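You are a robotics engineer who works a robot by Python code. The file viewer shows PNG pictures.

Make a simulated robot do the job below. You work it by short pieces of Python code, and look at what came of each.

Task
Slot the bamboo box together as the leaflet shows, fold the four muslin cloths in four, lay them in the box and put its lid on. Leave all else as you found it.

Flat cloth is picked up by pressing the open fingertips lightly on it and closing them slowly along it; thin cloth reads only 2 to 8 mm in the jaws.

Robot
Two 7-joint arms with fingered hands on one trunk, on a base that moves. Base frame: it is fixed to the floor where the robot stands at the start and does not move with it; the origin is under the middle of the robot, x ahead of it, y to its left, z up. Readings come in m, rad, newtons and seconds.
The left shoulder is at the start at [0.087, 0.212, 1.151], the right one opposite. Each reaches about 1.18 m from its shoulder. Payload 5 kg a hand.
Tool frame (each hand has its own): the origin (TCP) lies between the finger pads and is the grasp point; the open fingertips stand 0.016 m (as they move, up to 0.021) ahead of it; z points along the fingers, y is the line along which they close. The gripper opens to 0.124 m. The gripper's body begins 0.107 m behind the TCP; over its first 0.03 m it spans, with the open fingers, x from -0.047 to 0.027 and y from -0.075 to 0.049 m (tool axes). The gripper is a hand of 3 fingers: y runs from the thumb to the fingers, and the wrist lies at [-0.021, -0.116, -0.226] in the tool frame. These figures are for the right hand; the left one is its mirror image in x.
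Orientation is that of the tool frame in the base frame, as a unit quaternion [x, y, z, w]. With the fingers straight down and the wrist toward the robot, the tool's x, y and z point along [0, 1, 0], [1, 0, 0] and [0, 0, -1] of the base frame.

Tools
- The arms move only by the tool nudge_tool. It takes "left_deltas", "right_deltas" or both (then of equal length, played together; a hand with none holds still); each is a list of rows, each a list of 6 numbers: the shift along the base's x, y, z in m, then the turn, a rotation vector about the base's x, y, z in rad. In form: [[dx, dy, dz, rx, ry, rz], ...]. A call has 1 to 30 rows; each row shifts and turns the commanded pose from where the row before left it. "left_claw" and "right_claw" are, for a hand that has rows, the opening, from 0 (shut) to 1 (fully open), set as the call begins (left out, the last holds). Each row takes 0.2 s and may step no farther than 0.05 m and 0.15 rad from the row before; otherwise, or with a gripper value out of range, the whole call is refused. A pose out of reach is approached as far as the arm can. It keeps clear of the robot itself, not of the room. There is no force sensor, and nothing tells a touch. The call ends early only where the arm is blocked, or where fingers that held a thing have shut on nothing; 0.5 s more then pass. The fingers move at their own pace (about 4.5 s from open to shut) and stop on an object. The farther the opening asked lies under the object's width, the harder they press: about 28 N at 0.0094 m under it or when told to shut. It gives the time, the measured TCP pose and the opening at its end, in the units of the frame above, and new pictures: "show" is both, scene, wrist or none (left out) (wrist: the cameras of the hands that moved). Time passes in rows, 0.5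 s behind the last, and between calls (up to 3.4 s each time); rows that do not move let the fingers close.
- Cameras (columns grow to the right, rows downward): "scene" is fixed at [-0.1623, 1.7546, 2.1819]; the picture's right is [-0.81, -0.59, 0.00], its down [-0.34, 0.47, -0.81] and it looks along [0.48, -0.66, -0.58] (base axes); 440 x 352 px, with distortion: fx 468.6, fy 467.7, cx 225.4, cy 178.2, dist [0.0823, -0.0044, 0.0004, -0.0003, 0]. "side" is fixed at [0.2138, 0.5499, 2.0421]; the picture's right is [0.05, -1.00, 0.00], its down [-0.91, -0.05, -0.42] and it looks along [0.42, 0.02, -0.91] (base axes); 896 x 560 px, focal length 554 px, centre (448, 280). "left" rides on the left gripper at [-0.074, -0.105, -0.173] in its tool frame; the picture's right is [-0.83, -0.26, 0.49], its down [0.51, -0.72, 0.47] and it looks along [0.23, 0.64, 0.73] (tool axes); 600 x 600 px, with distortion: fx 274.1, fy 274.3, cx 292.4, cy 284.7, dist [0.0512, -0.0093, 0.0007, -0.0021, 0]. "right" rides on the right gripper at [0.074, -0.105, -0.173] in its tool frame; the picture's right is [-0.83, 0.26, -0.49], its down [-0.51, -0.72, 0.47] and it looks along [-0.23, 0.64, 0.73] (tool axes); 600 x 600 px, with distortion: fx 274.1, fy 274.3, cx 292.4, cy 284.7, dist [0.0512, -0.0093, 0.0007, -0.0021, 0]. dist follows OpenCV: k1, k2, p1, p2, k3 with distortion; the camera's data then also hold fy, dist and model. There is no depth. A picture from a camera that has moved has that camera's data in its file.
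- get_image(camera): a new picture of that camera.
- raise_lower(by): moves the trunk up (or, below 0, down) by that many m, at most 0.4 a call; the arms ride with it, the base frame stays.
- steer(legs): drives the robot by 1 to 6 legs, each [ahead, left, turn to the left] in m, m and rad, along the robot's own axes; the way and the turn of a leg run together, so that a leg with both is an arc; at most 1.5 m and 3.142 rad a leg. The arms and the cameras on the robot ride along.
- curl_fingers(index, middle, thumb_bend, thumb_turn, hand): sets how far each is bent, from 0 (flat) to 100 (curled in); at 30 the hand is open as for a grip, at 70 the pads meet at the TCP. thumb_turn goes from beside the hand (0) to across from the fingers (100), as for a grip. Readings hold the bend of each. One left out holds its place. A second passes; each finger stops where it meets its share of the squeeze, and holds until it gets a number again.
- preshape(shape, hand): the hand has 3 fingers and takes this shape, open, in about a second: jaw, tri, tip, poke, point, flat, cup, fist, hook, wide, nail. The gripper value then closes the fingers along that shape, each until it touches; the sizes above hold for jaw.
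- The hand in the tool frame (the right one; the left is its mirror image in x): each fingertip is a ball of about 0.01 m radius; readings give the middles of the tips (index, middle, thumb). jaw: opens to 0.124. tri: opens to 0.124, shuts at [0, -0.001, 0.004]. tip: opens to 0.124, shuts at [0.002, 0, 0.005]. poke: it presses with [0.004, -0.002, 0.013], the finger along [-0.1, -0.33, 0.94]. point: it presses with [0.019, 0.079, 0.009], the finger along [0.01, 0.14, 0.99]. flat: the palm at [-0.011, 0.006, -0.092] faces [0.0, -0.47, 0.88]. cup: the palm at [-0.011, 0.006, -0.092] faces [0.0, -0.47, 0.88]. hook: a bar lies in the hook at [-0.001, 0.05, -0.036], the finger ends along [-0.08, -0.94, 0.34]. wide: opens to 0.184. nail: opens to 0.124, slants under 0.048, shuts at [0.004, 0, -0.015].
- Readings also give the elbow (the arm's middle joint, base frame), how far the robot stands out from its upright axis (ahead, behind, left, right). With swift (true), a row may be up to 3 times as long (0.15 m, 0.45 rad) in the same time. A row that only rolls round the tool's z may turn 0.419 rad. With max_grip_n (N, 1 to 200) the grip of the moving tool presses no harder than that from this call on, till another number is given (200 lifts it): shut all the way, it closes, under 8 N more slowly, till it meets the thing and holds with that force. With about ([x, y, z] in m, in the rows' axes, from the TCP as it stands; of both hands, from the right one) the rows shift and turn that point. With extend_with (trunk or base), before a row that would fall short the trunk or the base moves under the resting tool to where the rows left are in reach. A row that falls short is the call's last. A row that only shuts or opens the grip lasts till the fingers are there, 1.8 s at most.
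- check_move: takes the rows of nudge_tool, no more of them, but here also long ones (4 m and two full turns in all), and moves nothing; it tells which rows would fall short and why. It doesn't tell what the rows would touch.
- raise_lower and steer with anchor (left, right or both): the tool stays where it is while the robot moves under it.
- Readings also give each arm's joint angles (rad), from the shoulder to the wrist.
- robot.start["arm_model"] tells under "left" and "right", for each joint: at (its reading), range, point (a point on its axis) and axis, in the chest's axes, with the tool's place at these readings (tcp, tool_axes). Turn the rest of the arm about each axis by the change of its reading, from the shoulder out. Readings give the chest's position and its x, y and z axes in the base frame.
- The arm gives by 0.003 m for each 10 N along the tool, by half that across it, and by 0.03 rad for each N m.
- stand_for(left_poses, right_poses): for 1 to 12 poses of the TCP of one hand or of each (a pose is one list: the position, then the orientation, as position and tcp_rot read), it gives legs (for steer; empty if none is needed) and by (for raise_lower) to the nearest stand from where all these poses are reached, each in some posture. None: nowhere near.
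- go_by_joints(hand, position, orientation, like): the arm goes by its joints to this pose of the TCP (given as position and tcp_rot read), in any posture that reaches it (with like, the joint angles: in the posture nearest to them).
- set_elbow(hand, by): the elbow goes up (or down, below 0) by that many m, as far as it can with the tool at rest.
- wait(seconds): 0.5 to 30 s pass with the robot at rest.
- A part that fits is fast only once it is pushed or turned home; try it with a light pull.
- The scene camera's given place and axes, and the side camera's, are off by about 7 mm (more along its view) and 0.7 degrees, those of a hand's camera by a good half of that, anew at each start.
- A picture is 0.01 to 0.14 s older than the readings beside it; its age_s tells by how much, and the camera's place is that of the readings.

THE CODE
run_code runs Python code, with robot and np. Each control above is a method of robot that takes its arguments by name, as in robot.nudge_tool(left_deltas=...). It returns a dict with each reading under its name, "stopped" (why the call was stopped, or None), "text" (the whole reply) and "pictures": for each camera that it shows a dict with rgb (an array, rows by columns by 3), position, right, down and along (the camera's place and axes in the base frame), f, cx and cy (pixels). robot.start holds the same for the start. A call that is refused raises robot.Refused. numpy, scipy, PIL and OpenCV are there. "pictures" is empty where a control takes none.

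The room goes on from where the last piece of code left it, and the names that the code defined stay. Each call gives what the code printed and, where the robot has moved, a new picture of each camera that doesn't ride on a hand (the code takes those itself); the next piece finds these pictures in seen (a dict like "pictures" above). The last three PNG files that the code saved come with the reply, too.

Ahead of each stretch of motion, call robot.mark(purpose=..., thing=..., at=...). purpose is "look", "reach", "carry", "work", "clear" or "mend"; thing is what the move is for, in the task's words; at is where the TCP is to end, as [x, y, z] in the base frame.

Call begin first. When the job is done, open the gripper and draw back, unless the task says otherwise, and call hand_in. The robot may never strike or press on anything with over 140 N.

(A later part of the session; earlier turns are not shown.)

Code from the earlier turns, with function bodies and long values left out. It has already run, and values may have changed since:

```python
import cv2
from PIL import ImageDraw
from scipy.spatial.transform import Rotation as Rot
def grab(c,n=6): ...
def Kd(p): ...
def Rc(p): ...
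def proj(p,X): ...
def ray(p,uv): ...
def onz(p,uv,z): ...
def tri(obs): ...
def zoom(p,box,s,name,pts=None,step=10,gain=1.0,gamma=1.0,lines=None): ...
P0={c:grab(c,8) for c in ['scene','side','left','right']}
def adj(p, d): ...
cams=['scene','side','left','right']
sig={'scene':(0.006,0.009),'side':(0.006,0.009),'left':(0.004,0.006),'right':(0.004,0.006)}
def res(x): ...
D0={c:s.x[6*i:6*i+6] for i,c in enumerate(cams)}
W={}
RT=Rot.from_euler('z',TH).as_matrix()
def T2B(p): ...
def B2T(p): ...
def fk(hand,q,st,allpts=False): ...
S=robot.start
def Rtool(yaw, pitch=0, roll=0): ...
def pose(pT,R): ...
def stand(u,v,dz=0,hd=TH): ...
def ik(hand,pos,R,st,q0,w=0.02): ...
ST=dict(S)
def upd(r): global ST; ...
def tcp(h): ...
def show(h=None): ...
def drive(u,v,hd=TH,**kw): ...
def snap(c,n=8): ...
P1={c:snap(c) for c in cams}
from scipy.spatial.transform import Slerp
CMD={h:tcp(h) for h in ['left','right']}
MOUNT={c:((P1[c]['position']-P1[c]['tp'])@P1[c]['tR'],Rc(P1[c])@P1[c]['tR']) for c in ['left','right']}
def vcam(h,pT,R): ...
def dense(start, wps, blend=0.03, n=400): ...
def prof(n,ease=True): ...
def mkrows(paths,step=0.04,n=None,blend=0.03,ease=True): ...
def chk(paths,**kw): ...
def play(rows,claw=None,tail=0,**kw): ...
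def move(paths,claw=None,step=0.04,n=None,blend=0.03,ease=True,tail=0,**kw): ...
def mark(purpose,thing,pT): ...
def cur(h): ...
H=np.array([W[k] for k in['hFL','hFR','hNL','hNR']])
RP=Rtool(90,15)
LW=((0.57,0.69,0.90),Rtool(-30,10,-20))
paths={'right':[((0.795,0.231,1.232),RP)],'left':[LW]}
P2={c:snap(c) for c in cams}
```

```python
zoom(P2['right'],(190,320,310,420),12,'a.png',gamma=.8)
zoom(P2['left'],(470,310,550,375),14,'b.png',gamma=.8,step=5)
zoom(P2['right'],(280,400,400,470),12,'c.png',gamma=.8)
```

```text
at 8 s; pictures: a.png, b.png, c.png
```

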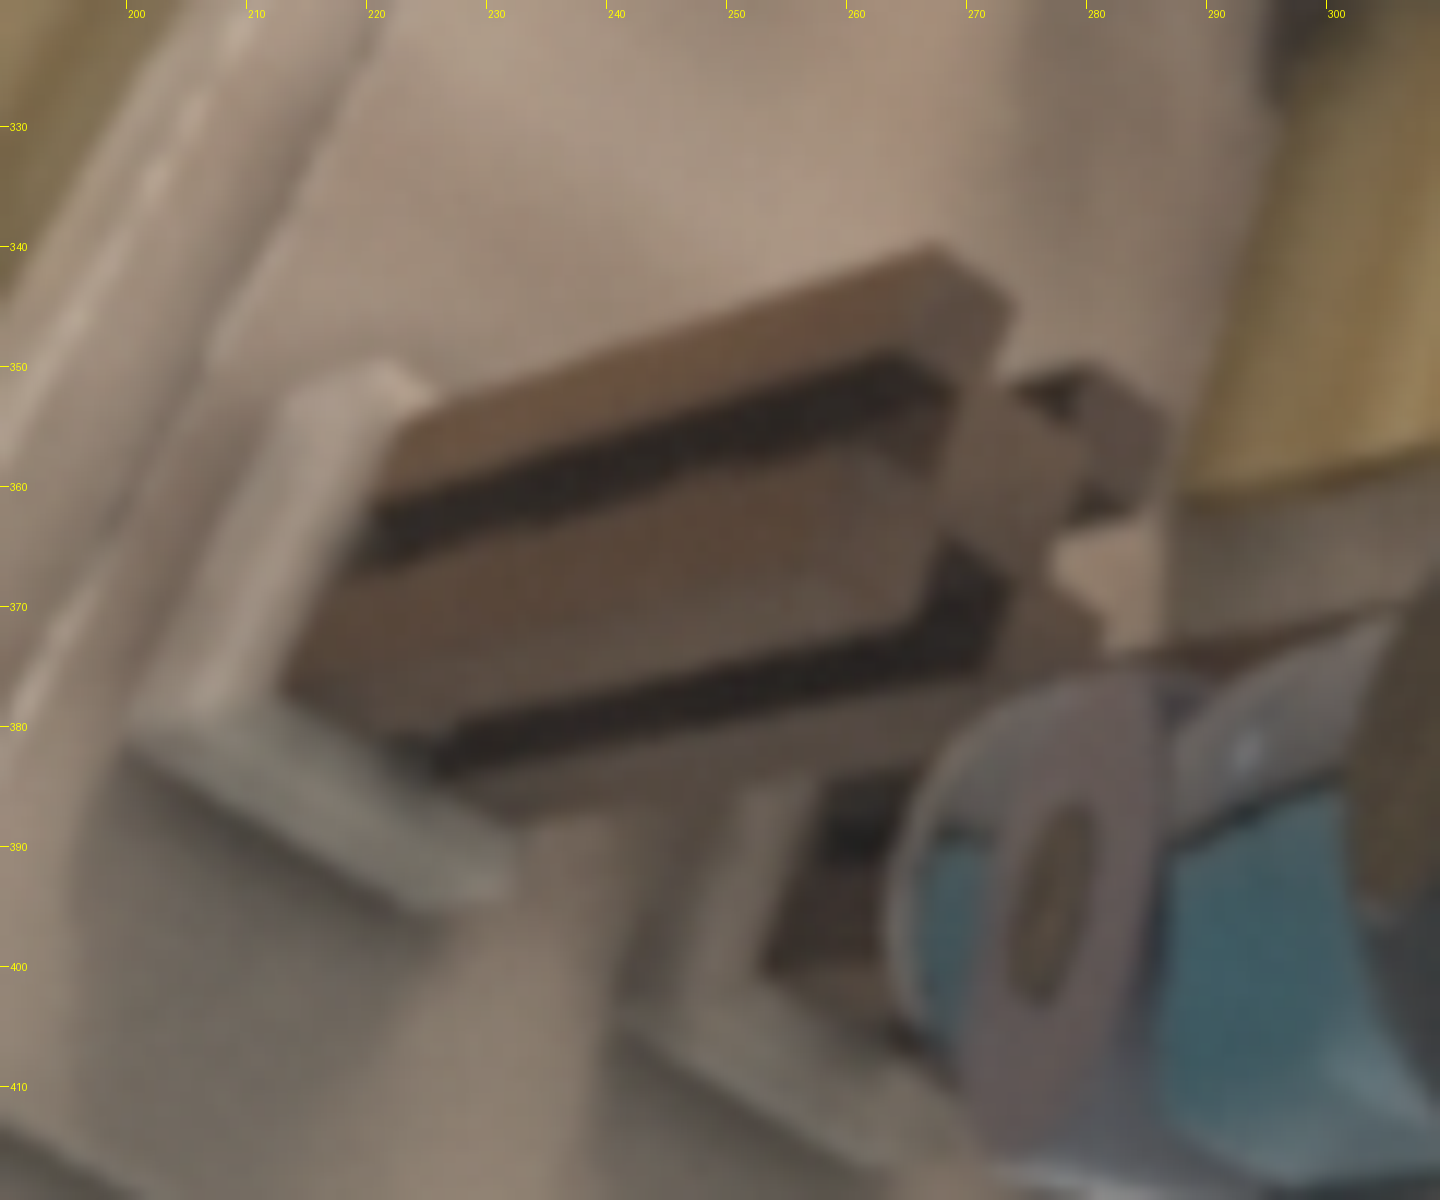

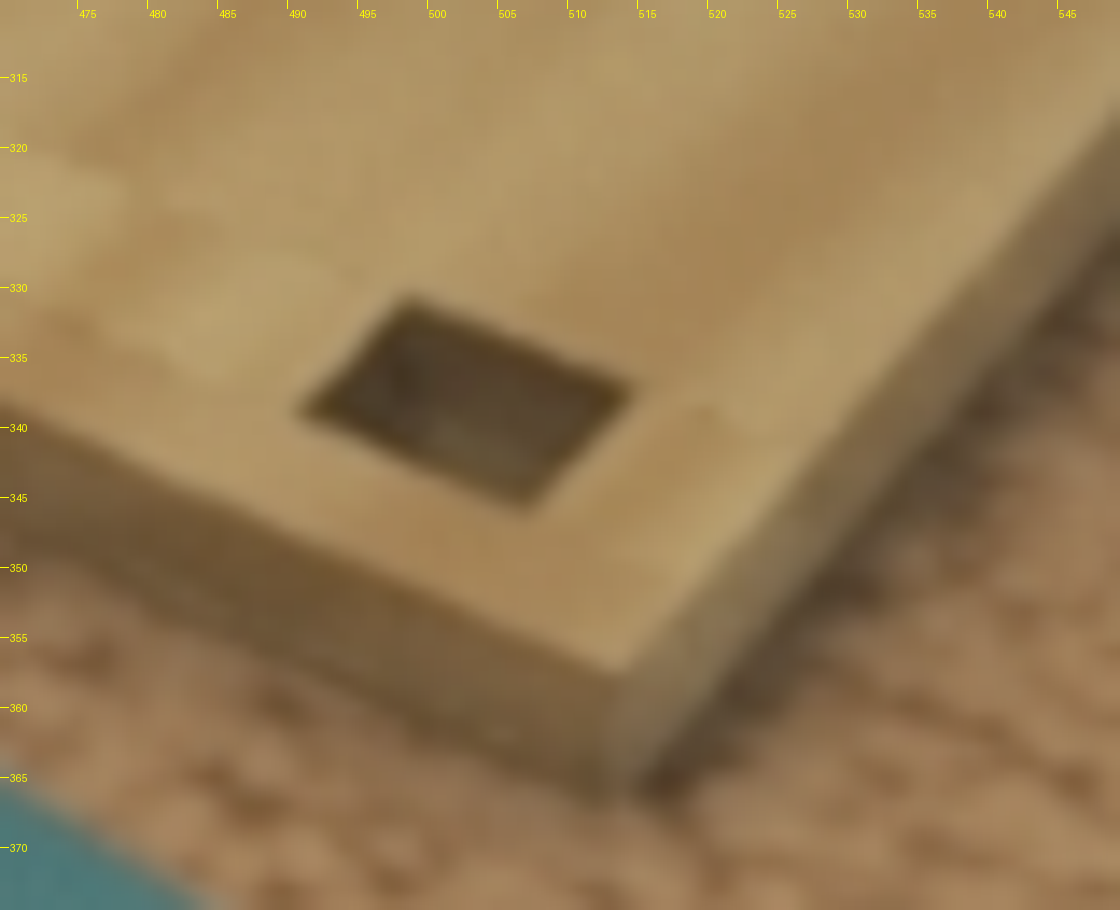

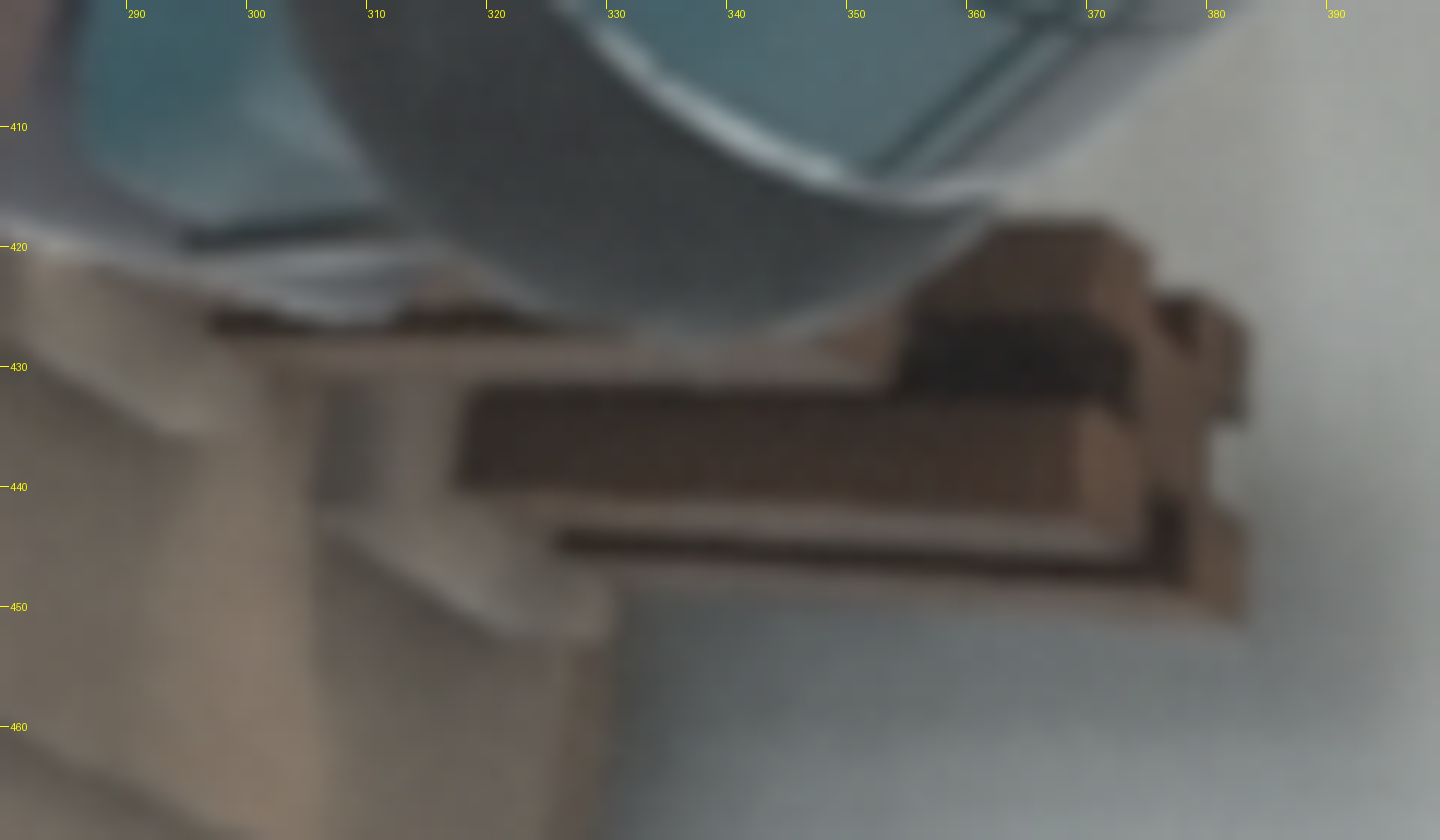

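```python
from scipy.ndimage import map_coordinates, gaussian_filter1d
for c in ['left','right']:
    for p in [P1[c],P2[c]]: print(c,(p['position']-p['tp'])@p['tR'],Rot.from_matrix(Rc(p)@p['tR']).as_rotvec())
def fproj(p,X):
    Xc=(X-p['position'])@np.array([p['right'],p['down'],p['along']]).T
    x=Xc[:,0]/Xc[:,2]; y=Xc[:,1]/Xc[:,2]
    if 'dist' in p:
        k1,k2,p1,p2,k3=p['dist']; r2=x*x+y*y; s=1+k1*r2+k2*r2*r2
        x,y=x*s+2*p1*x*y+p2*(r2+2*x*x), y*s+p1*(r2+2*y*y)+2*p2*x*y
    return np.c_[p['f']*x+p['cx'],p.get('fy',p['f'])*y+p['cy']]
def loop(pts): return [(pts[i],pts[(i+1)%len(pts)]) for i in range(len(pts))]
def rect(a,b,z,c=(0,0)): return [(c[0]+sx*a/2,c[1]+sy*b/2,z) for sx,sy in[(1,1),(-1,1),(-1,-1),(1,-1)]]
def g_board(s):  # origin: middle of the top face
    A,B,T,a,b,h=s
    E=loop(rect(A,B,0))
    for sx in(1,-1):
        for sy in(1,-1): E+=loop(rect(h,h,0,(sx*a/2,sy*b/2)))
    return np.array(E),[((-A/2,-B/2,-T),(A/2,B/2,0))]
def g_post(s):   # origin: middle of the top face
    w,g,d,Hh=s; a=w/2;b=g/2;c=a-d
    q=[(a,b),(a,a),(b,a),(b,c),(-b,c)]; pts=[]
    for k in range(4):
        for x,y in q:
            for _ in range(k): x,y=-y,x
            pts.append((x,y,0))
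    E=loop(pts)
    for i,p in enumerate(pts):
        if i%5<3: E.append((p,(p[0],p[1],-Hh)))
    B=[((-c,-c,-Hh),(c,c,0))]+[((min(sx*a,sx*b),min(sy*a,sy*b),-Hh),(max(sx*a,sx*b),max(sy*a,sy*b),0)) for sx in(1,-1) for sy in(1,-1)]
    return np.array(E),B
def g_panel(s):  # origin: middle of the top face; x across, y along
    t,L,Hh=s; top=rect(t,L,0); bot=rect(t,L,-Hh)
    return np.array(loop(top)+list(zip(top,bot))+loop(bot)),[((-t/2,-L/2,-Hh),(t/2,L/2,0))]
def p6(x): return T2B(x[:3]),RT@Rot.from_rotvec(x[3:6]).as_matrix()
def visible(X,cpos,occ):
    ok=np.ones(len(X),bool); e=2e-4
    for (t,R),boxes in occ:
        o=(X-t)@R; d=(cpos-t)@R-o; d=np.where(np.abs(d)<1e-9,1e-9,d)
        for lo,hi in boxes:
            t1=(np.array(lo)+e-o)/d; t2=(np.array(hi)-e-o)/d
            tn=np.minimum(t1,t2).max(1); tf=np.maximum(t1,t2).min(1)
            ok&=~((tn<tf)&(tf>0)&(tn<1))
    return ok
def samples(cam,Ew,occ,mask=None,sp=2.5,end=1.5,skip=()):
    I=[];F=[]
    a=fproj(cam,Ew[:,0]);b=fproj(cam,Ew[:,1]); L=np.linalg.norm(b-a,axis=1)
    for i,l in enumerate(L):
        if i in skip or l<2*end+.5 or l>3000: continue
        n=min(int((l-2*end)/sp)+1,40); f=np.linspace(end/l,1-end/l,n) if n>1 else np.array([.5]); I+=[i]*n;F+=list(f)
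    I=np.array(I,int);F=np.array(F)
    if len(I)==0: return I,F
    X=Ew[I,0]+(Ew[I,1]-Ew[I,0])*F[:,None]; uv=fproj(cam,X); h,w=cam['rgb'].shape[:2]
    Xc=(X-cam['position'])@np.array(cam['along'])
    ok=visible(X,cam['position'],occ)&(uv[:,0]>4)&(uv[:,0]<w-5)&(uv[:,1]>4)&(uv[:,1]<h-5)&(Xc>0.45*np.linalg.norm(X-cam['position'],axis=1))
    if mask is not None:
        ui=np.clip(uv.round().astype(int),0,[w-1,h-1]); ok&=~mask[ui[:,1],ui[:,0]]
    return I[ok],F[ok]
def measure(cam,Ew,I,F,rad=2.5,thr=2.0):
    X=Ew[I,0]+(Ew[I,1]-Ew[I,0])*F[:,None]; uv=fproj(cam,X)
    d=Ew[I,1]-Ew[I,0]; d/=np.linalg.norm(d,axis=1,keepdims=True)
    tg=fproj(cam,X+d*1e-4)-uv; tg/=np.linalg.norm(tg,axis=1,keepdims=True); nr=np.c_[-tg[:,1],tg[:,0]]
    s=np.arange(-rad-1.5,rad+1.51,0.25); prof=0
    if 'spl' not in cam['_c']:
        from scipy.ndimage import spline_filter
        cam['_c']['spl']=[spline_filter(cam['rgb'][...,k].astype(np.float32),3,output=np.float32) for k in range(3)]
    for o in(-.8,0,.8):
        Q=uv[:,None]+nr[:,None]*s[None,:,None]+tg[:,None]*o
        prof=prof+np.stack([map_coordinates(cam['_c']['spl'][k],[Q[...,1],Q[...,0]],order=3,prefilter=False,mode='nearest') for k in range(3)],-1)/3
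    G=np.linalg.norm(gaussian_filter1d(prof,2.0,axis=1,order=1),axis=2)*4/np.sqrt(3)
    pk=np.zeros_like(G,bool); pk[:,1:-1]=(G[:,1:-1]>G[:,:-2])&(G[:,1:-1]>=G[:,2:]); pk&=(np.abs(s)<=rad)[None]
    sc=np.where(pk,G*np.exp(-.5*(s/(rad*.7))**2),0); j=sc.argmax(1); r=np.arange(len(j)); ok=(sc[r,j]>0)&(G[r,j]>thr)
    j=np.clip(j,1,len(s)-2); den=G[r,j-1]-2*G[r,j]+G[r,j+1]; off=s[j]+.25*.5*(G[r,j-1]-G[r,j+1])/np.where(np.abs(den)<1e-9,-1,den)
    return I[ok],F[ok],(uv+nr*off[:,None])[ok],nr[ok],np.clip(G[r,j][ok]/8,0.3,1)
def polymask(shape,polys,dil=0):
    m=np.zeros(shape[:2],np.uint8)
    for P_ in polys: cv2.fillPoly(m,[np.array(P_,np.int32)],1)
    if dil: m=cv2.dilate(m,np.ones((2*dil+1,2*dil+1),np.uint8))
    return m>0
class Fit:
    # params: name -> [value, prior mean, prior sigma]; terms: (view name, camfn(P), edgesfn(P), occfn(P), mask, weight)
    def __init__(s): s.P={};s.mu={};s.sg={};s.T=[];s.extra=[]
    def par(s,n,v,sg,mu=None): v=np.array(v,float); s.P[n]=v.copy(); s.mu[n]=v.copy() if mu is None else np.array(mu,float); s.sg[n]=np.ones(len(v))*sg
    def term(s,name,camf,edgef,occf,mask=None,skip=(),sig=0.6): s.T.append(dict(name=name,camf=camf,edgef=edgef,occf=occf,mask=mask,skip=skip,sig=sig))
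    def _r(s,t,P):
        I,F,uv,nr,w=t['m']; E=t['edgef'](P); X=E[I,0]+(E[I,1]-E[I,0])*F[:,None]
        return ((fproj(t['camf'](P),X)-uv)*nr).sum(1)
    def run(s,rads=(4,3,2,1.5,1.5),verbose=True):
        names=list(s.P); off=np.cumsum([0]+[len(s.P[n]) for n in names]); N=off[-1]; ix={n:off[i] for i,n in enumerate(names)}
        class Tr(dict):
            def __getitem__(d,k): d.used.add(k); return dict.__getitem__(d,k)
        for rad in rads:
            for t in s.T:
                Pt=Tr(s.P); Pt.used=set(); cam=t['camf'](Pt); E=t['edgef'](Pt); t['dep']=set(Pt.used)
                I,F=samples(cam,E,t['occf'](s.P),t['mask'],skip=t['skip'])
                t['m']=measure(cam,E,I,F,rad) if len(I) else (I,F,np.zeros((0,2)),np.zeros((0,2)),np.zeros(0))
            Js=[]
            for t in s.T:
                r0=s._r(t,s.P); J=np.zeros((len(r0),N))
                if len(r0):
                  for n in t['dep']:
                    for k in range(len(s.P[n])):
                        if s.sg[n][k]<1e-7: continue
                        Q=dict(s.P); v=s.P[n].copy(); v[k]+=1e-5; Q[n]=v; J[:,ix[n]+k]=(s._r(t,Q)-r0)/1e-5
                Js.append((r0,J,t['m'][4]/t['sig'],rad))
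            for f in s.extra:
                r0=f(s.P); J=np.zeros((len(r0),N))
                for n in names:
                    for k in range(len(s.P[n])):
                        if s.sg[n][k]<1e-7: continue
                        Q=dict(s.P); v=s.P[n].copy(); v[k]+=1e-5; Q[n]=v; J[:,ix[n]+k]=(f(Q)-r0)/1e-5
                Js.append((r0,J,np.ones(len(r0)),None))
            sg=np.concatenate([s.sg[n] for n in names]); e0=np.concatenate([s.P[n]-s.mu[n] for n in names]); dx=np.zeros(N)
            for it in range(8):
                A=np.diag(1/sg**2); b=-e0/sg**2
                for r0,J,w,rr in Js:
                    r=r0+J@dx; ww=w**2*(1/(1+(r/(0.25*rr*(3 if it==0 else 1)))**2) if rr else 1)
                    A=A+J.T@(J*ww[:,None]); b=b-J.T@(ww*r0)
                dx=np.linalg.solve(A*np.outer(sg,sg),b*sg)*sg
            for n in names: s.P[n]=s.P[n]+dx[ix[n]:ix[n]+len(s.P[n])]
        C=np.linalg.inv(A*np.outer(sg,sg))*np.outer(sg,sg); s.sd={n:np.sqrt(np.diag(C))[ix[n]:ix[n]+len(s.P[n])] for n in names}; s.C=C; s.ix=ix
        if verbose:
            print(' | '.join(f"{t['name']} n{len(t['m'][0])} {np.median(np.abs(s._r(t,s.P))) if len(t['m'][0]) else 0:.2f}" for t in s.T))
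    def draw(s,pref,box,sc,name,gamma=.8):
        pts=[];cam=None;mp=[]
        for t in s.T:
            if not t['name'].startswith(pref): continue
            cam=t['camf'](s.P); E=t['edgef'](s.P); I,F=samples(cam,E,t['occf'](s.P),t['mask'],sp=1.0,end=0.1,skip=t['skip'])
            if len(I): pts.append(fproj(cam,E[I,0]+(E[I,1]-E[I,0])*F[:,None]))
        im=zoom(cam,box,sc,name,gamma=gamma); d=ImageDraw.Draw(im)
        for u,v in np.concatenate(pts):
            X,Y=(u-box[0]+.5)*sc,(v-box[1]+.5)*sc; d.ellipse([X-1,Y-1,X+1,Y+1],fill=(0,255,0))
        im.save(name)
def place(E,pose): return E@pose[1].T+pose[0]
def orth(p):
    p['right'],p['down'],p['along']=Rc(p); p.setdefault('_c',{}); return p
def adjf(p,d):
    q=dict(p); R=np.array([p['right'],p['down'],p['along']]); q['position']=p['position']+R.T@d[:3]
    q['right'],q['down'],q['along']=Rot.from_rotvec(d[3:6]).as_matrix().T@R; return q
def terr(p,e):
    # tool error e (table axes, about the TCP) applied to a hand camera
    q=dict(p); R=Rot.from_rotvec(T2B(e[3:6])).as_matrix(); q['position']=p['tp']+T2B(e[:3])+R@(p['position']-p['tp'])
    q['right'],q['down'],q['along']=np.array([p['right'],p['down'],p['along']])@R.T; return q
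for PP in (P0,P1,P2):
    for c in cams: orth(PP[c])
for h in['left','right']:
    P0[h]['tp']=np.array(S[h+'_position']); P0[h]['tR']=Rot.from_quat(S[h+'_tcp_rot']).as_matrix(); P0[h]['q']=np.array(S[h+'_joint angles'])
HANDL=[(0,250),(60,232),(130,222),(195,194),(230,200),(280,240),(296,275),(280,300),(280,310),(300,360),(335,400),(347,450),(335,468),(305,465),(275,440),(265,415),(235,405),(175,358),(140,400),(40,480),(0,525)]
HANDR=[(600,232),(560,222),(470,214),(400,192),(365,200),(318,235),(293,275),(315,298),(320,320),(290,375),(258,405),(243,460),(255,478),(280,478),(315,460),(325,430),(370,410),(440,358),(490,435),(600,510)]
HANDR56=[(600,232),(560,222),(470,214),(400,192),(365,200),(318,235),(283,300),(295,315),(312,328),(308,365),(300,371),(275,372),(261,385),(261,405),(270,420),(305,430),(345,431),(380,408),(440,358),(490,435),(600,510)]
mL=polymask((600,600),[HANDL]); mR=polymask((600,600),[HANDR]); mR56=polymask((600,600),[HANDR56])
def world_fit():
    f=Fit()
    f.par('scene',D0['scene'],np.repeat(sig['scene'],3),np.zeros(6)); f.par('side',D0['side'],np.repeat(sig['side'],3),np.zeros(6))
    f.par('left',D0['left']*.6,np.repeat((.0025,.004),3),np.zeros(6)); f.par('right',D0['right']*.6,np.repeat((.0025,.004),3),np.zeros(6))
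    f.par('board',[0.5897,0.3523,0.778,0,0,-0.036],[.02,.02,.02,1e-8,1e-8,.05]); f.par('bs',[0.21,0.34,0.013,0.176,0.305,0.015],[.01,.01,1e-8,.01,.01,.005])
    for i in range(4): f.par(f'p{i+1}',[0.808+0.0533*i,0.231,0.0,0,0,0],[.01,.01,1e-8,.005,.005,.03])
    f.par('pz',[1.188],.01); f.par('ps',[0.028,0.009,0.008,0.075],[.003,.003,.003,1e-8])
    for n,u,L in[('S1',.806,0),('S2',.850,0),('L1',.895,1),('L2',.940,1)]: f.par(n,[u,0.435,0,0,0,0],[.01,.01,1e-8,1e-8,.01,.02])
    f.par('sz',[1.171],.01); f.par('ss',[0.006,0.159,0.288,0.073],[.002,.01,.01,.01])
    return f
def o_board(P): return p6(P['board']),g_board(P['bs'])
def o_post(P,i): return p6(P[f'p{i}']+[0,0,P['pz'][0],0,0,0]),g_post(P['ps'])
def o_pan(P,n): s=P['ss']; return p6(P[n]+[0,0,P['sz'][0],0,0,0]),g_panel([s[0],s[1] if n[0]=='S' else s[2],s[3]])
I3=(np.zeros(3),RT)
FIX=[(I3,[((0.775,0.177,1.07),(1.008,1.08,1.092)),((0.79,0.357,1.09),(0.955,0.513,1.113)),((0.8,0.63,1.09),(0.95,1.05,1.2))])]
OBJ={'board':o_board,**{f'p{i}':(lambda P,i=i:o_post(P,i)) for i in(1,2,3,4)},**{n:(lambda P,n=n:o_pan(P,n)) for n in['S1','S2','L1','L2']}}
def occall(P): return FIX+[(o(P)[0],o(P)[1][1]) for o in OBJ.values()]
def addview(f,name,p,objs,mask=None,e0=None,esg=(.002,.003)):
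    c=p['cam']
    if c in('left','right'):
        f.par('e_'+name,np.zeros(6) if e0 is None else e0,np.repeat(esg,3),np.zeros(6)); camf=lambda P:terr(adjf(p,P[c]),P['e_'+name])
    else: camf=lambda P:adjf(p,P[c])
    for o in objs: f.term(name+':'+o,camf,lambda P,o=o:place(OBJ[o](P)[1][0],OBJ[o](P)[0]),occall,mask)
F0=world_fit(); allo=list(OBJ)
addview(F0,'side2',P2['side'],['board','S1','S2','L1','L2']); addview(F0,'side1',P1['side'],['p1','p2','p3','p4'])
addview(F0,'scene2',P2['scene'],allo,polymask((352,440),[[(228,145),(232,100),(260,100),(255,140)],[(222,250),(250,250),(295,268),(300,290),(240,310)]]))
addview(F0,'L0',P0['left'],allo,mL); addview(F0,'L1',P1['left'],['board'],mL); addview(F0,'L2',P2['left'],['board'],mL)
addview(F0,'R0',P0['right'],allo,mR); addview(F0,'R1',P1['right'],['board','S1','S2','L1','L2'],mR); addview(F0,'R2',P2['right'],['board','p1','p4','S1'],mR56)
import time; t0=time.time(); F0.run((4,4,3,2,2,1.5,1.5)); print(time.time()-t0)
for n in F0.P: print(n,F0.P[n],(F0.sd[n]*1e3).round(1))
F0.draw('R2',(190,320,400,470),7,'a.png'); F0.draw('L0',(230,70,500,320),5,'b.png'); F0.draw('side',(360,120,600,460),4,'c.png')
```

```text
left [-0.0735 -0.1055 -0.1726] [0.5549 0.8509 2.5164]
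left [-0.0735 -0.1057 -0.1729] [0.5533 0.8513 2.5165]
right [ 0.074  -0.1056 -0.1734] [ 0.5539 -0.8534 -2.5156]
right [ 0.0742 -0.1043 -0.1741] [ 0.5522 -0.8542 -2.5168]
side2:board n184 0.14 | side2:S1 n102 0.15 | side2:S2 n100 0.15 | side2:L1 n116 0.18 | side2:L2 n92 0.20 | side1:p1 n67 0.22 | side1:p2 n64 0.16 | side1:p3 n71 0.16 | side1:p4 n67 0.19 | scene2:board n52 0.09 | scene2:p1 n26 0.47 | scene2:p2 n17 0.43 | scene2:p3 n32 0.54 | scene2:p4 n30 0.49 | scene2:S1 n34 0.18 | scene2:S2 n34 0.20 | scene2:L1 n42 0.10 | scene2:L2 n42 0.15 | L0:board n167 0.10 | L0:p1 n169 0.16 | L0:p2 n142 0.16 | L0:p3 n108 0.11 | L0:p4 n100 0.14 | L0:S1 n76 0.06 | L0:S2 n60 0.11 | L0:L1 n90 0.09 | L0:L2 n58 0.25 | L1:board n42 0.06 | L2:board n167 0.09 | R0:board n46 0.11 | R0:p1 n176 0.16 | R0:p2 n151 0.17 | R0:p3 n139 0.17 | R0:p4 n122 0.15 | R0:S1 n0 0.00 | R0:S2 n0 0.00 | R0:L1 n40 0.29 | R0:L2 n34 0.25 | R1:board n163 0.07 | R1:S1 n106 0.08 | R1:S2 n84 0.08 | R1:L1 n104 0.09 | R1:L2 n70 0.08 | R2:board n135 0.15 | R2:p1 n155 0.16 | R2:p4 n146 0.18 | R2:S1 n75 0.68
2.0765984058380127
scene [ 0.005   0.0021 -0.0033 -0.0012  0.0041 -0.0044] [4.4 4.6 4.3 2.4 2.3 2.2]
side [ 0.0063  0.0032 -0.0066  0.0034  0.0015 -0.0005] [2.2 1.9 2.5 1.5 1.8 2. ]
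left [-0.003  -0.0006 -0.0021 -0.0016  0.0104 -0.0032] [1.6 1.7 1.6 2.1 2.1 2.1]
right [-0.0004  0.0013  0.0051 -0.0017 -0.0037  0.0036] [1.5 1.4 1.6 1.9 1.9 2.1]
board [ 0.5869  0.3535  0.7779  0.      0.     -0.0349] [1.3 1.3 2.4 0.  0.  2.1]
bs [0.2104 0.3399 0.013  0.1762 0.3055 0.0141] [0.5 0.9 0.  0.5 0.8 0.2]
p1 [ 0.8084  0.231   0.      0.0025 -0.003  -0.0044] [1.3 1.3 0.  2.  2.5 5.5]
p2 [ 0.8624  0.231   0.      0.0021 -0.0006  0.006 ] [1.4 1.3 0.  2.6 3.3 6.7]
p3 [ 0.9163  0.231   0.      0.0011 -0.0034 -0.0006] [1.5 1.4 0.  2.8 3.8 7.2]
p4 [ 0.97    0.2309  0.      0.0001 -0.0016 -0.003 ] [1.6 1.4 0.  2.4 3.9 6.1]
pz [1.1874] [1.8]
ps [0.0255 0.0075 0.0068 0.075 ] [0.1 0.1 0.1 0. ]
S1 [ 0.8039  0.4356  0.      0.      0.0177 -0.0093] [1.3 1.3 0.  0.  7.7 2.9]
S2 [ 0.8488  0.4358  0.      0.      0.0028 -0.0073] [1.4 1.3 0.  0.  9.3 3.3]
L1 [ 0.8933  0.4361  0.      0.      0.0157 -0.0089] [1.4 1.3 0.  0.  6.3 2.5]
L2 [ 0.931   0.433   0.      0.     -0.0033 -0.0042] [1.5 1.4 0.  0.  8.9 2.7]
sz [1.1746] [1.9]
ss [0.     0.1619 0.2919 0.0778] [0.1 0.5 0.8 0.6]
e_L0 [-0.0007  0.0007  0.002  -0.0001  0.0019 -0.0011] [1.3 1.3 1.4 1.9 2.  1.9]
e_L1 [-0.0004 -0.0009  0.0003 -0.0013  0.0004 -0.0003] [1.7 1.7 1.9 2.5 2.6 2.5]
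e_L2 [ 0.0017  0.0007 -0.0001 -0.003   0.0031 -0.0015] [1.3 1.4 1.4 1.9 2.2 2. ]
e_R0 [ 0.0007  0.0005 -0.0016  0.0004  0.0035 -0.0004] [1.4 1.5 1.2 1.9 1.8 1.8]
e_R1 [ 0.0001 -0.0013 -0.0008  0.0006  0.0011 -0.0011] [1.3 1.3 1.1 1.9 1.8 1.8]
e_R2 [ 0.0004  0.0008 -0.0005  0.0031  0.0019  0.0015] [1.6 1.6 1.1 1.9 1.9 1.7]
at 8 s; pictures: a.png, b.png, c.png
```

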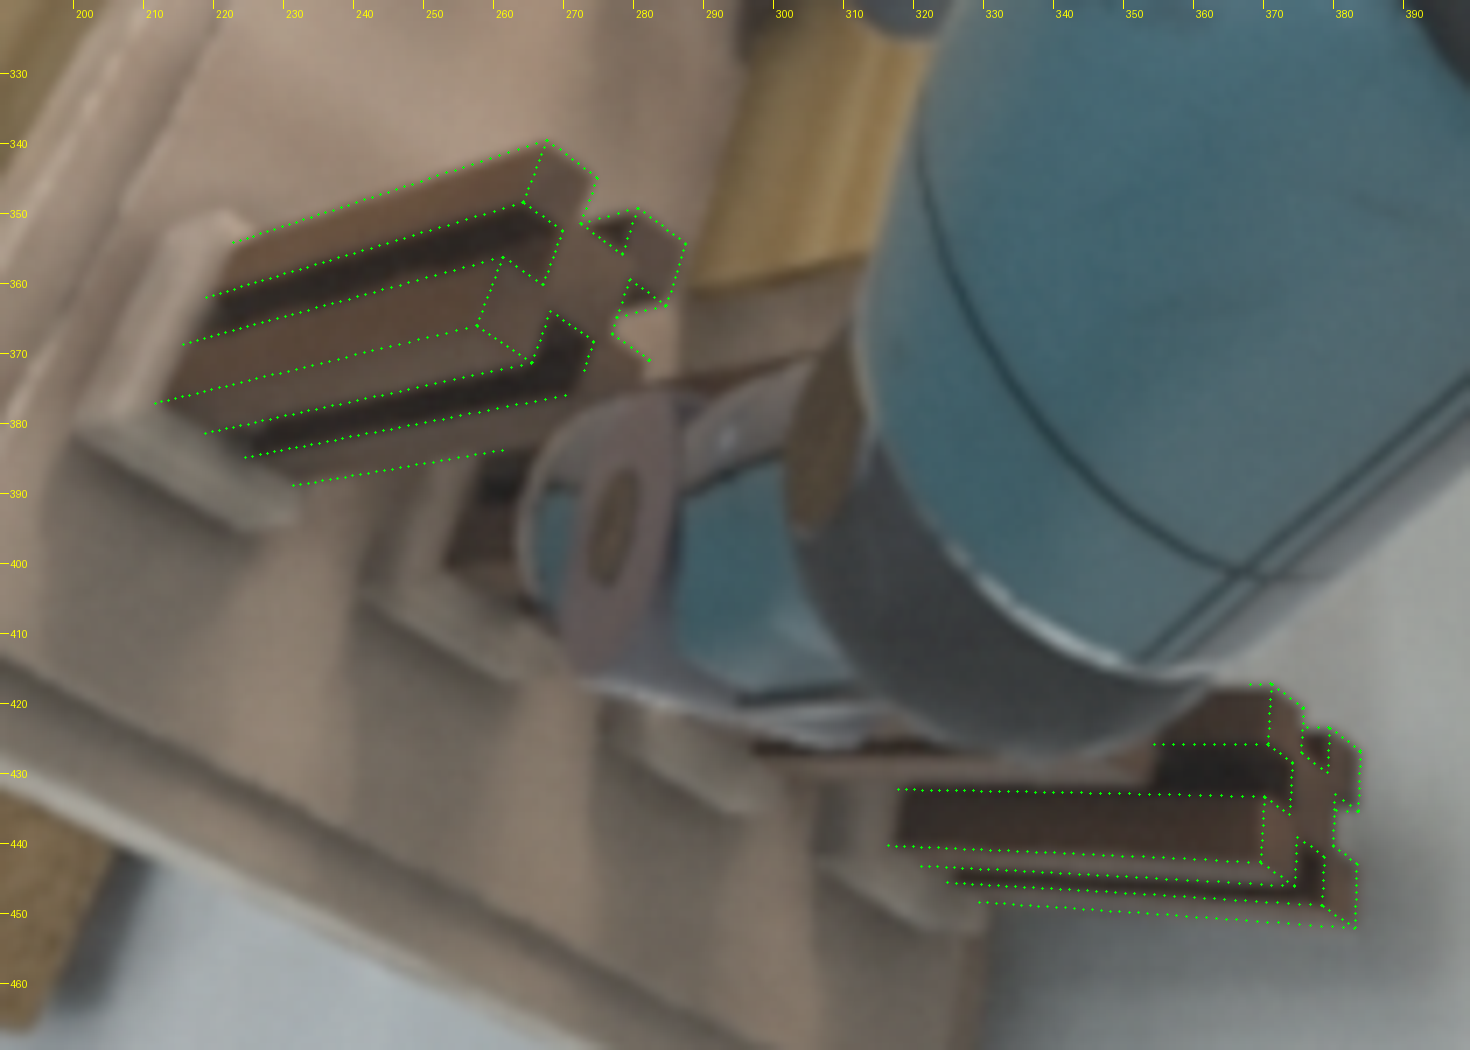

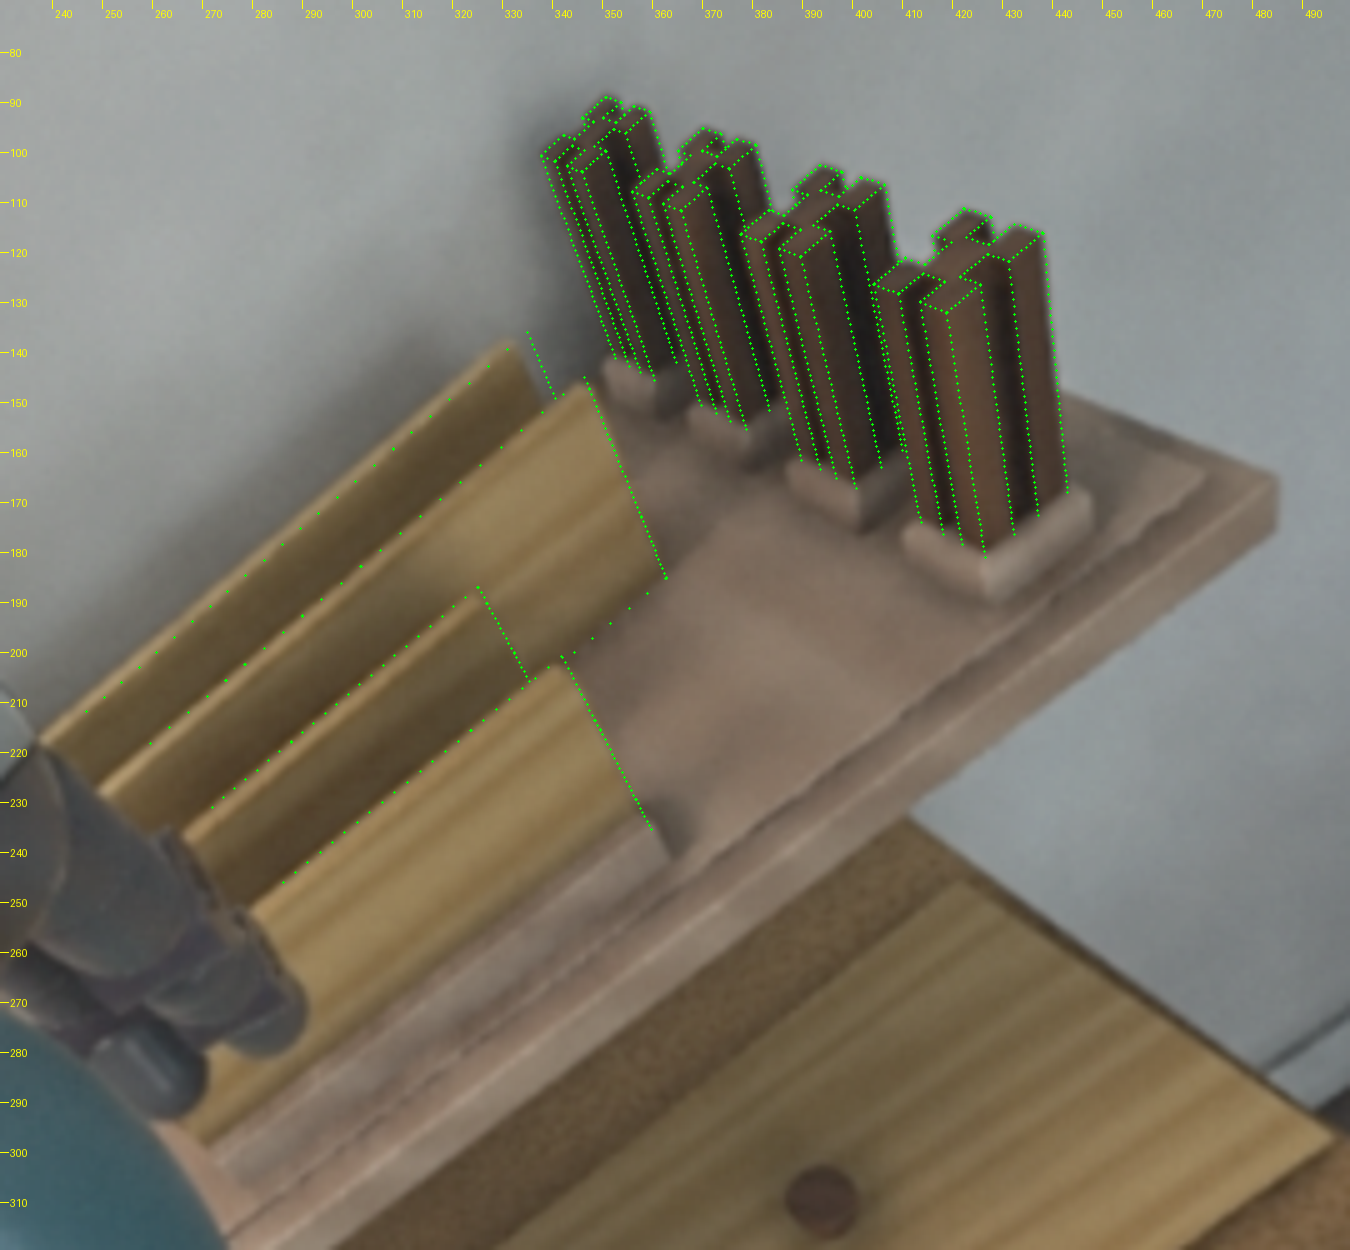

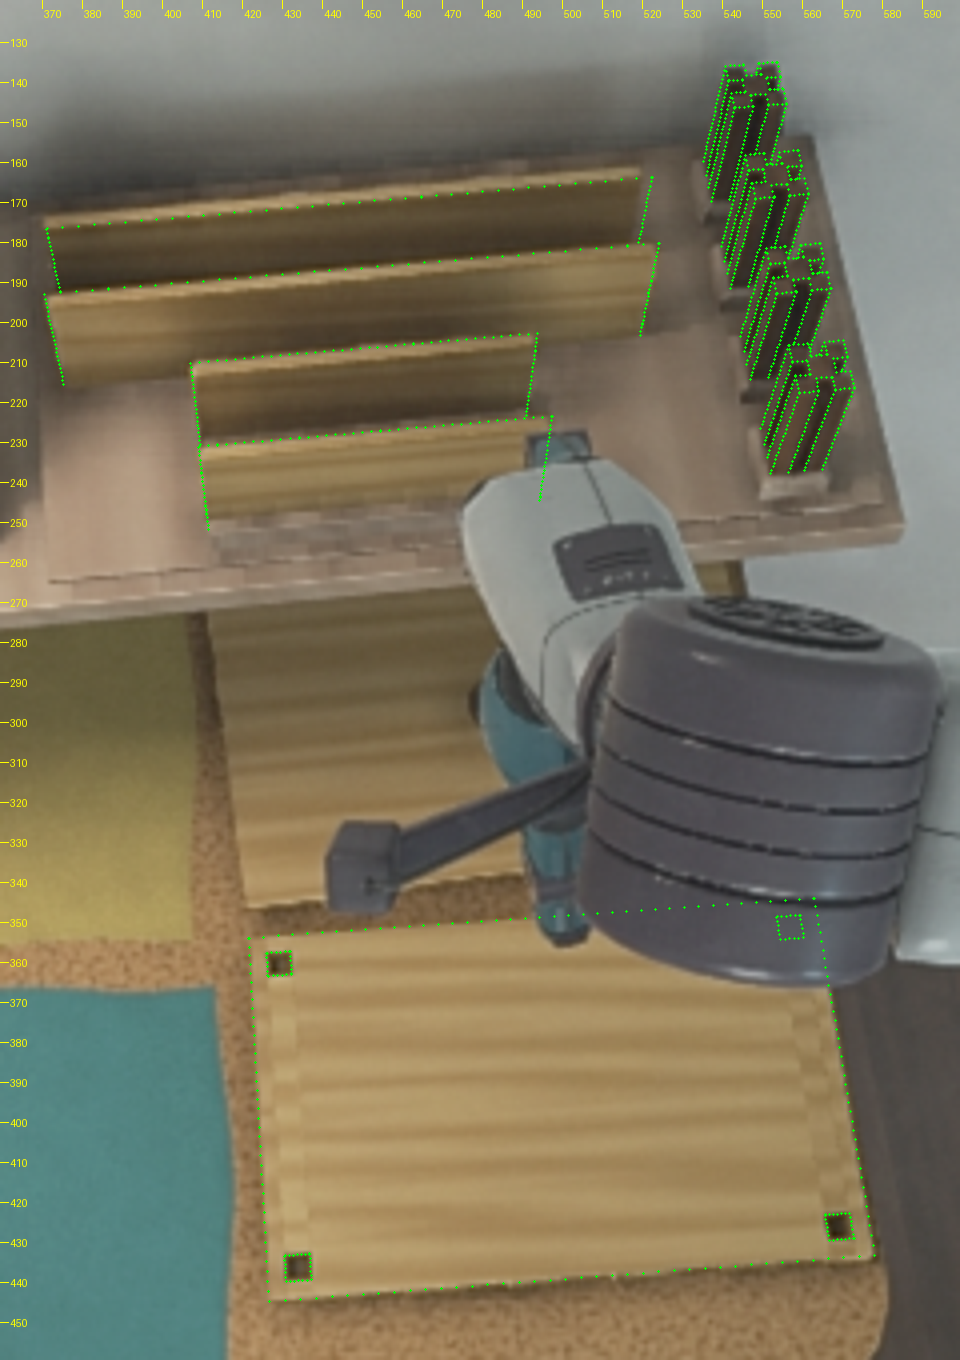

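```python
F0.P['ss']=np.array([0.006,0.161,0.291,0.076]); F0.mu['ss']=F0.P['ss'].copy(); F0.sg['ss'][0]=1e-8
for n,u in[('S1',.8045),('S2',.849),('L1',.8935),('L2',.938)]: F0.P[n]=np.array([u,0.4357,0,0,0,-0.006])
F0.P['sz']=np.array([1.172])
F0.run((1.5,1.5,1.2,1.2,1.2))
for n in F0.P: print(n,F0.P[n],(F0.sd[n]*1e3).round(1))
def circles(p,cs,r):
    out=[]
    for c in cs:
        v=c-p['position']; v/=np.linalg.norm(v); a=np.cross(v,[0,0,1.]); a/=np.linalg.norm(a); b=np.cross(v,a); t=np.linspace(0,2*np.pi,40)[:,None]
        out.append(fproj(p,c+r*(np.cos(t)*a+np.sin(t)*b)))
    return out
p=P2['right']; pc=adjf(p,F0.P['right'])
zoom(p,(250,260,350,430),8,'a.png',gamma=.6,lines=circles(pc,p['tips']@p['tR'].T+p['tp'],0.009))
p=P1['right']; pc=adjf(p,F0.P['right'])
zoom(p,(280,240,360,310),12,'b.png',gamma=.6,lines=circles(pc,p['tips']@p['tR'].T+p['tp'],0.009))
F0.draw('L0',(230,70,500,320),5,'c.png')
```

```text
side2:board n183 0.08 | side2:S1 n91 0.16 | side2:S2 n87 0.18 | side2:L1 n112 0.11 | side2:L2 n92 0.15 | side1:p1 n67 0.12 | side1:p2 n64 0.12 | side1:p3 n66 0.11 | side1:p4 n59 0.14 | scene2:board n52 0.07 | scene2:p1 n27 0.53 | scene2:p2 n14 0.27 | scene2:p3 n29 0.38 | scene2:p4 n28 0.58 | scene2:S1 n37 0.25 | scene2:S2 n38 0.23 | scene2:L1 n45 0.25 | scene2:L2 n42 0.28 | L0:board n167 0.06 | L0:p1 n166 0.17 | L0:p2 n141 0.18 | L0:p3 n108 0.09 | L0:p4 n101 0.14 | L0:S1 n60 0.15 | L0:S2 n53 0.17 | L0:L1 n65 0.17 | L0:L2 n55 0.22 | L1:board n42 0.07 | L2:board n167 0.09 | R0:board n42 0.09 | R0:p1 n170 0.14 | R0:p2 n149 0.16 | R0:p3 n136 0.17 | R0:p4 n120 0.16 | R0:S1 n0 0.00 | R0:S2 n0 0.00 | R0:L1 n41 0.12 | R0:L2 n41 0.29 | R1:board n163 0.07 | R1:S1 n86 0.12 | R1:S2 n74 0.21 | R1:L1 n80 0.22 | R1:L2 n68 0.31 | R2:board n135 0.12 | R2:p1 n149 0.14 | R2:p4 n135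 0.14 | R2:S1 n92 0.17
scene [ 0.0014  0.     -0.0017 -0.0018  0.0065 -0.0047] [4.4 4.6 4.3 2.4 2.3 2.2]
side [ 0.0056  0.0004 -0.007   0.0009  0.0025 -0.0023] [2.2 1.9 2.5 1.4 1.8 2. ]
left [-0.0023 -0.0009 -0.0019 -0.0024  0.0116 -0.0043] [1.6 1.7 1.6 2.1 2.1 2.1]
right [-0.0006  0.0011  0.0052 -0.0024 -0.0041  0.0024] [1.5 1.4 1.6 1.9 1.9 2.1]
board [ 0.586   0.3525  0.779   0.      0.     -0.0337] [1.3 1.3 2.4 0.  0.  2.1]
bs [0.2098 0.3393 0.013  0.1757 0.305  0.0141] [0.5 0.9 0.  0.5 0.8 0.2]
p1 [ 0.808   0.2314  0.      0.0005 -0.0011 -0.0028] [1.3 1.3 0.  2.1 2.6 5.7]
p2 [0.862  0.2314 0.     0.0006 0.0001 0.006 ] [1.4 1.3 0.  2.7 3.4 6.9]
p3 [ 0.9159  0.2313  0.     -0.0001 -0.0025  0.0008] [1.5 1.4 0.  2.9 3.8 7.4]
p4 [ 0.9697  0.2312  0.     -0.0011 -0.0014 -0.0019] [1.6 1.4 0.  2.5 3.9 6.3]
pz [1.1869] [1.8]
ps [0.0255 0.0075 0.0068 0.075 ] [0.1 0.1 0.1 0. ]
S1 [ 0.8033  0.4357  0.      0.     -0.0004 -0.0008] [1.3 1.3 0.  0.  6.4 2.6]
S2 [ 0.8481  0.436   0.      0.     -0.0071 -0.0015] [1.4 1.3 0.  0.  9.2 3.4]
L1 [ 0.893   0.4356  0.      0.     -0.0055 -0.0014] [1.4 1.4 0.  0.  5.8 2.5]
L2 [ 0.9377  0.4355  0.      0.     -0.0094 -0.0021] [1.5 1.4 0.  0.  7.8 2.8]
sz [1.1708] [1.8]
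ss [0.006  0.1611 0.291  0.0741] [0.  0.5 0.8 0.6]
e_L0 [-0.0003  0.0015  0.0013 -0.0012  0.003  -0.0008] [1.3 1.3 1.4 1.9 2.  1.9]
e_L1 [-0.0007 -0.0012  0.0003 -0.0015  0.0008 -0.0006] [1.7 1.7 1.9 2.5 2.6 2.5]
e_L2 [ 0.0013 -0.0001  0.0006 -0.0026  0.0023 -0.0006] [1.3 1.4 1.4 1.9 2.2 2. ]
e_R0 [-0.      0.0004 -0.0012 -0.0002  0.0024 -0.0006] [1.4 1.5 1.2 1.9 1.8 1.8]
e_R1 [ 0.0007 -0.0013 -0.0014 -0.0013  0.0026 -0.0005] [1.3 1.3 1.1 1.9 1.8 1.8]
e_R2 [ 0.      0.001  -0.0003  0.0028  0.0039  0.0012] [1.6 1.6 1.1 1.9 1.9 1.7]
at 8 s; pictures: a.png, b.png, c.png
```

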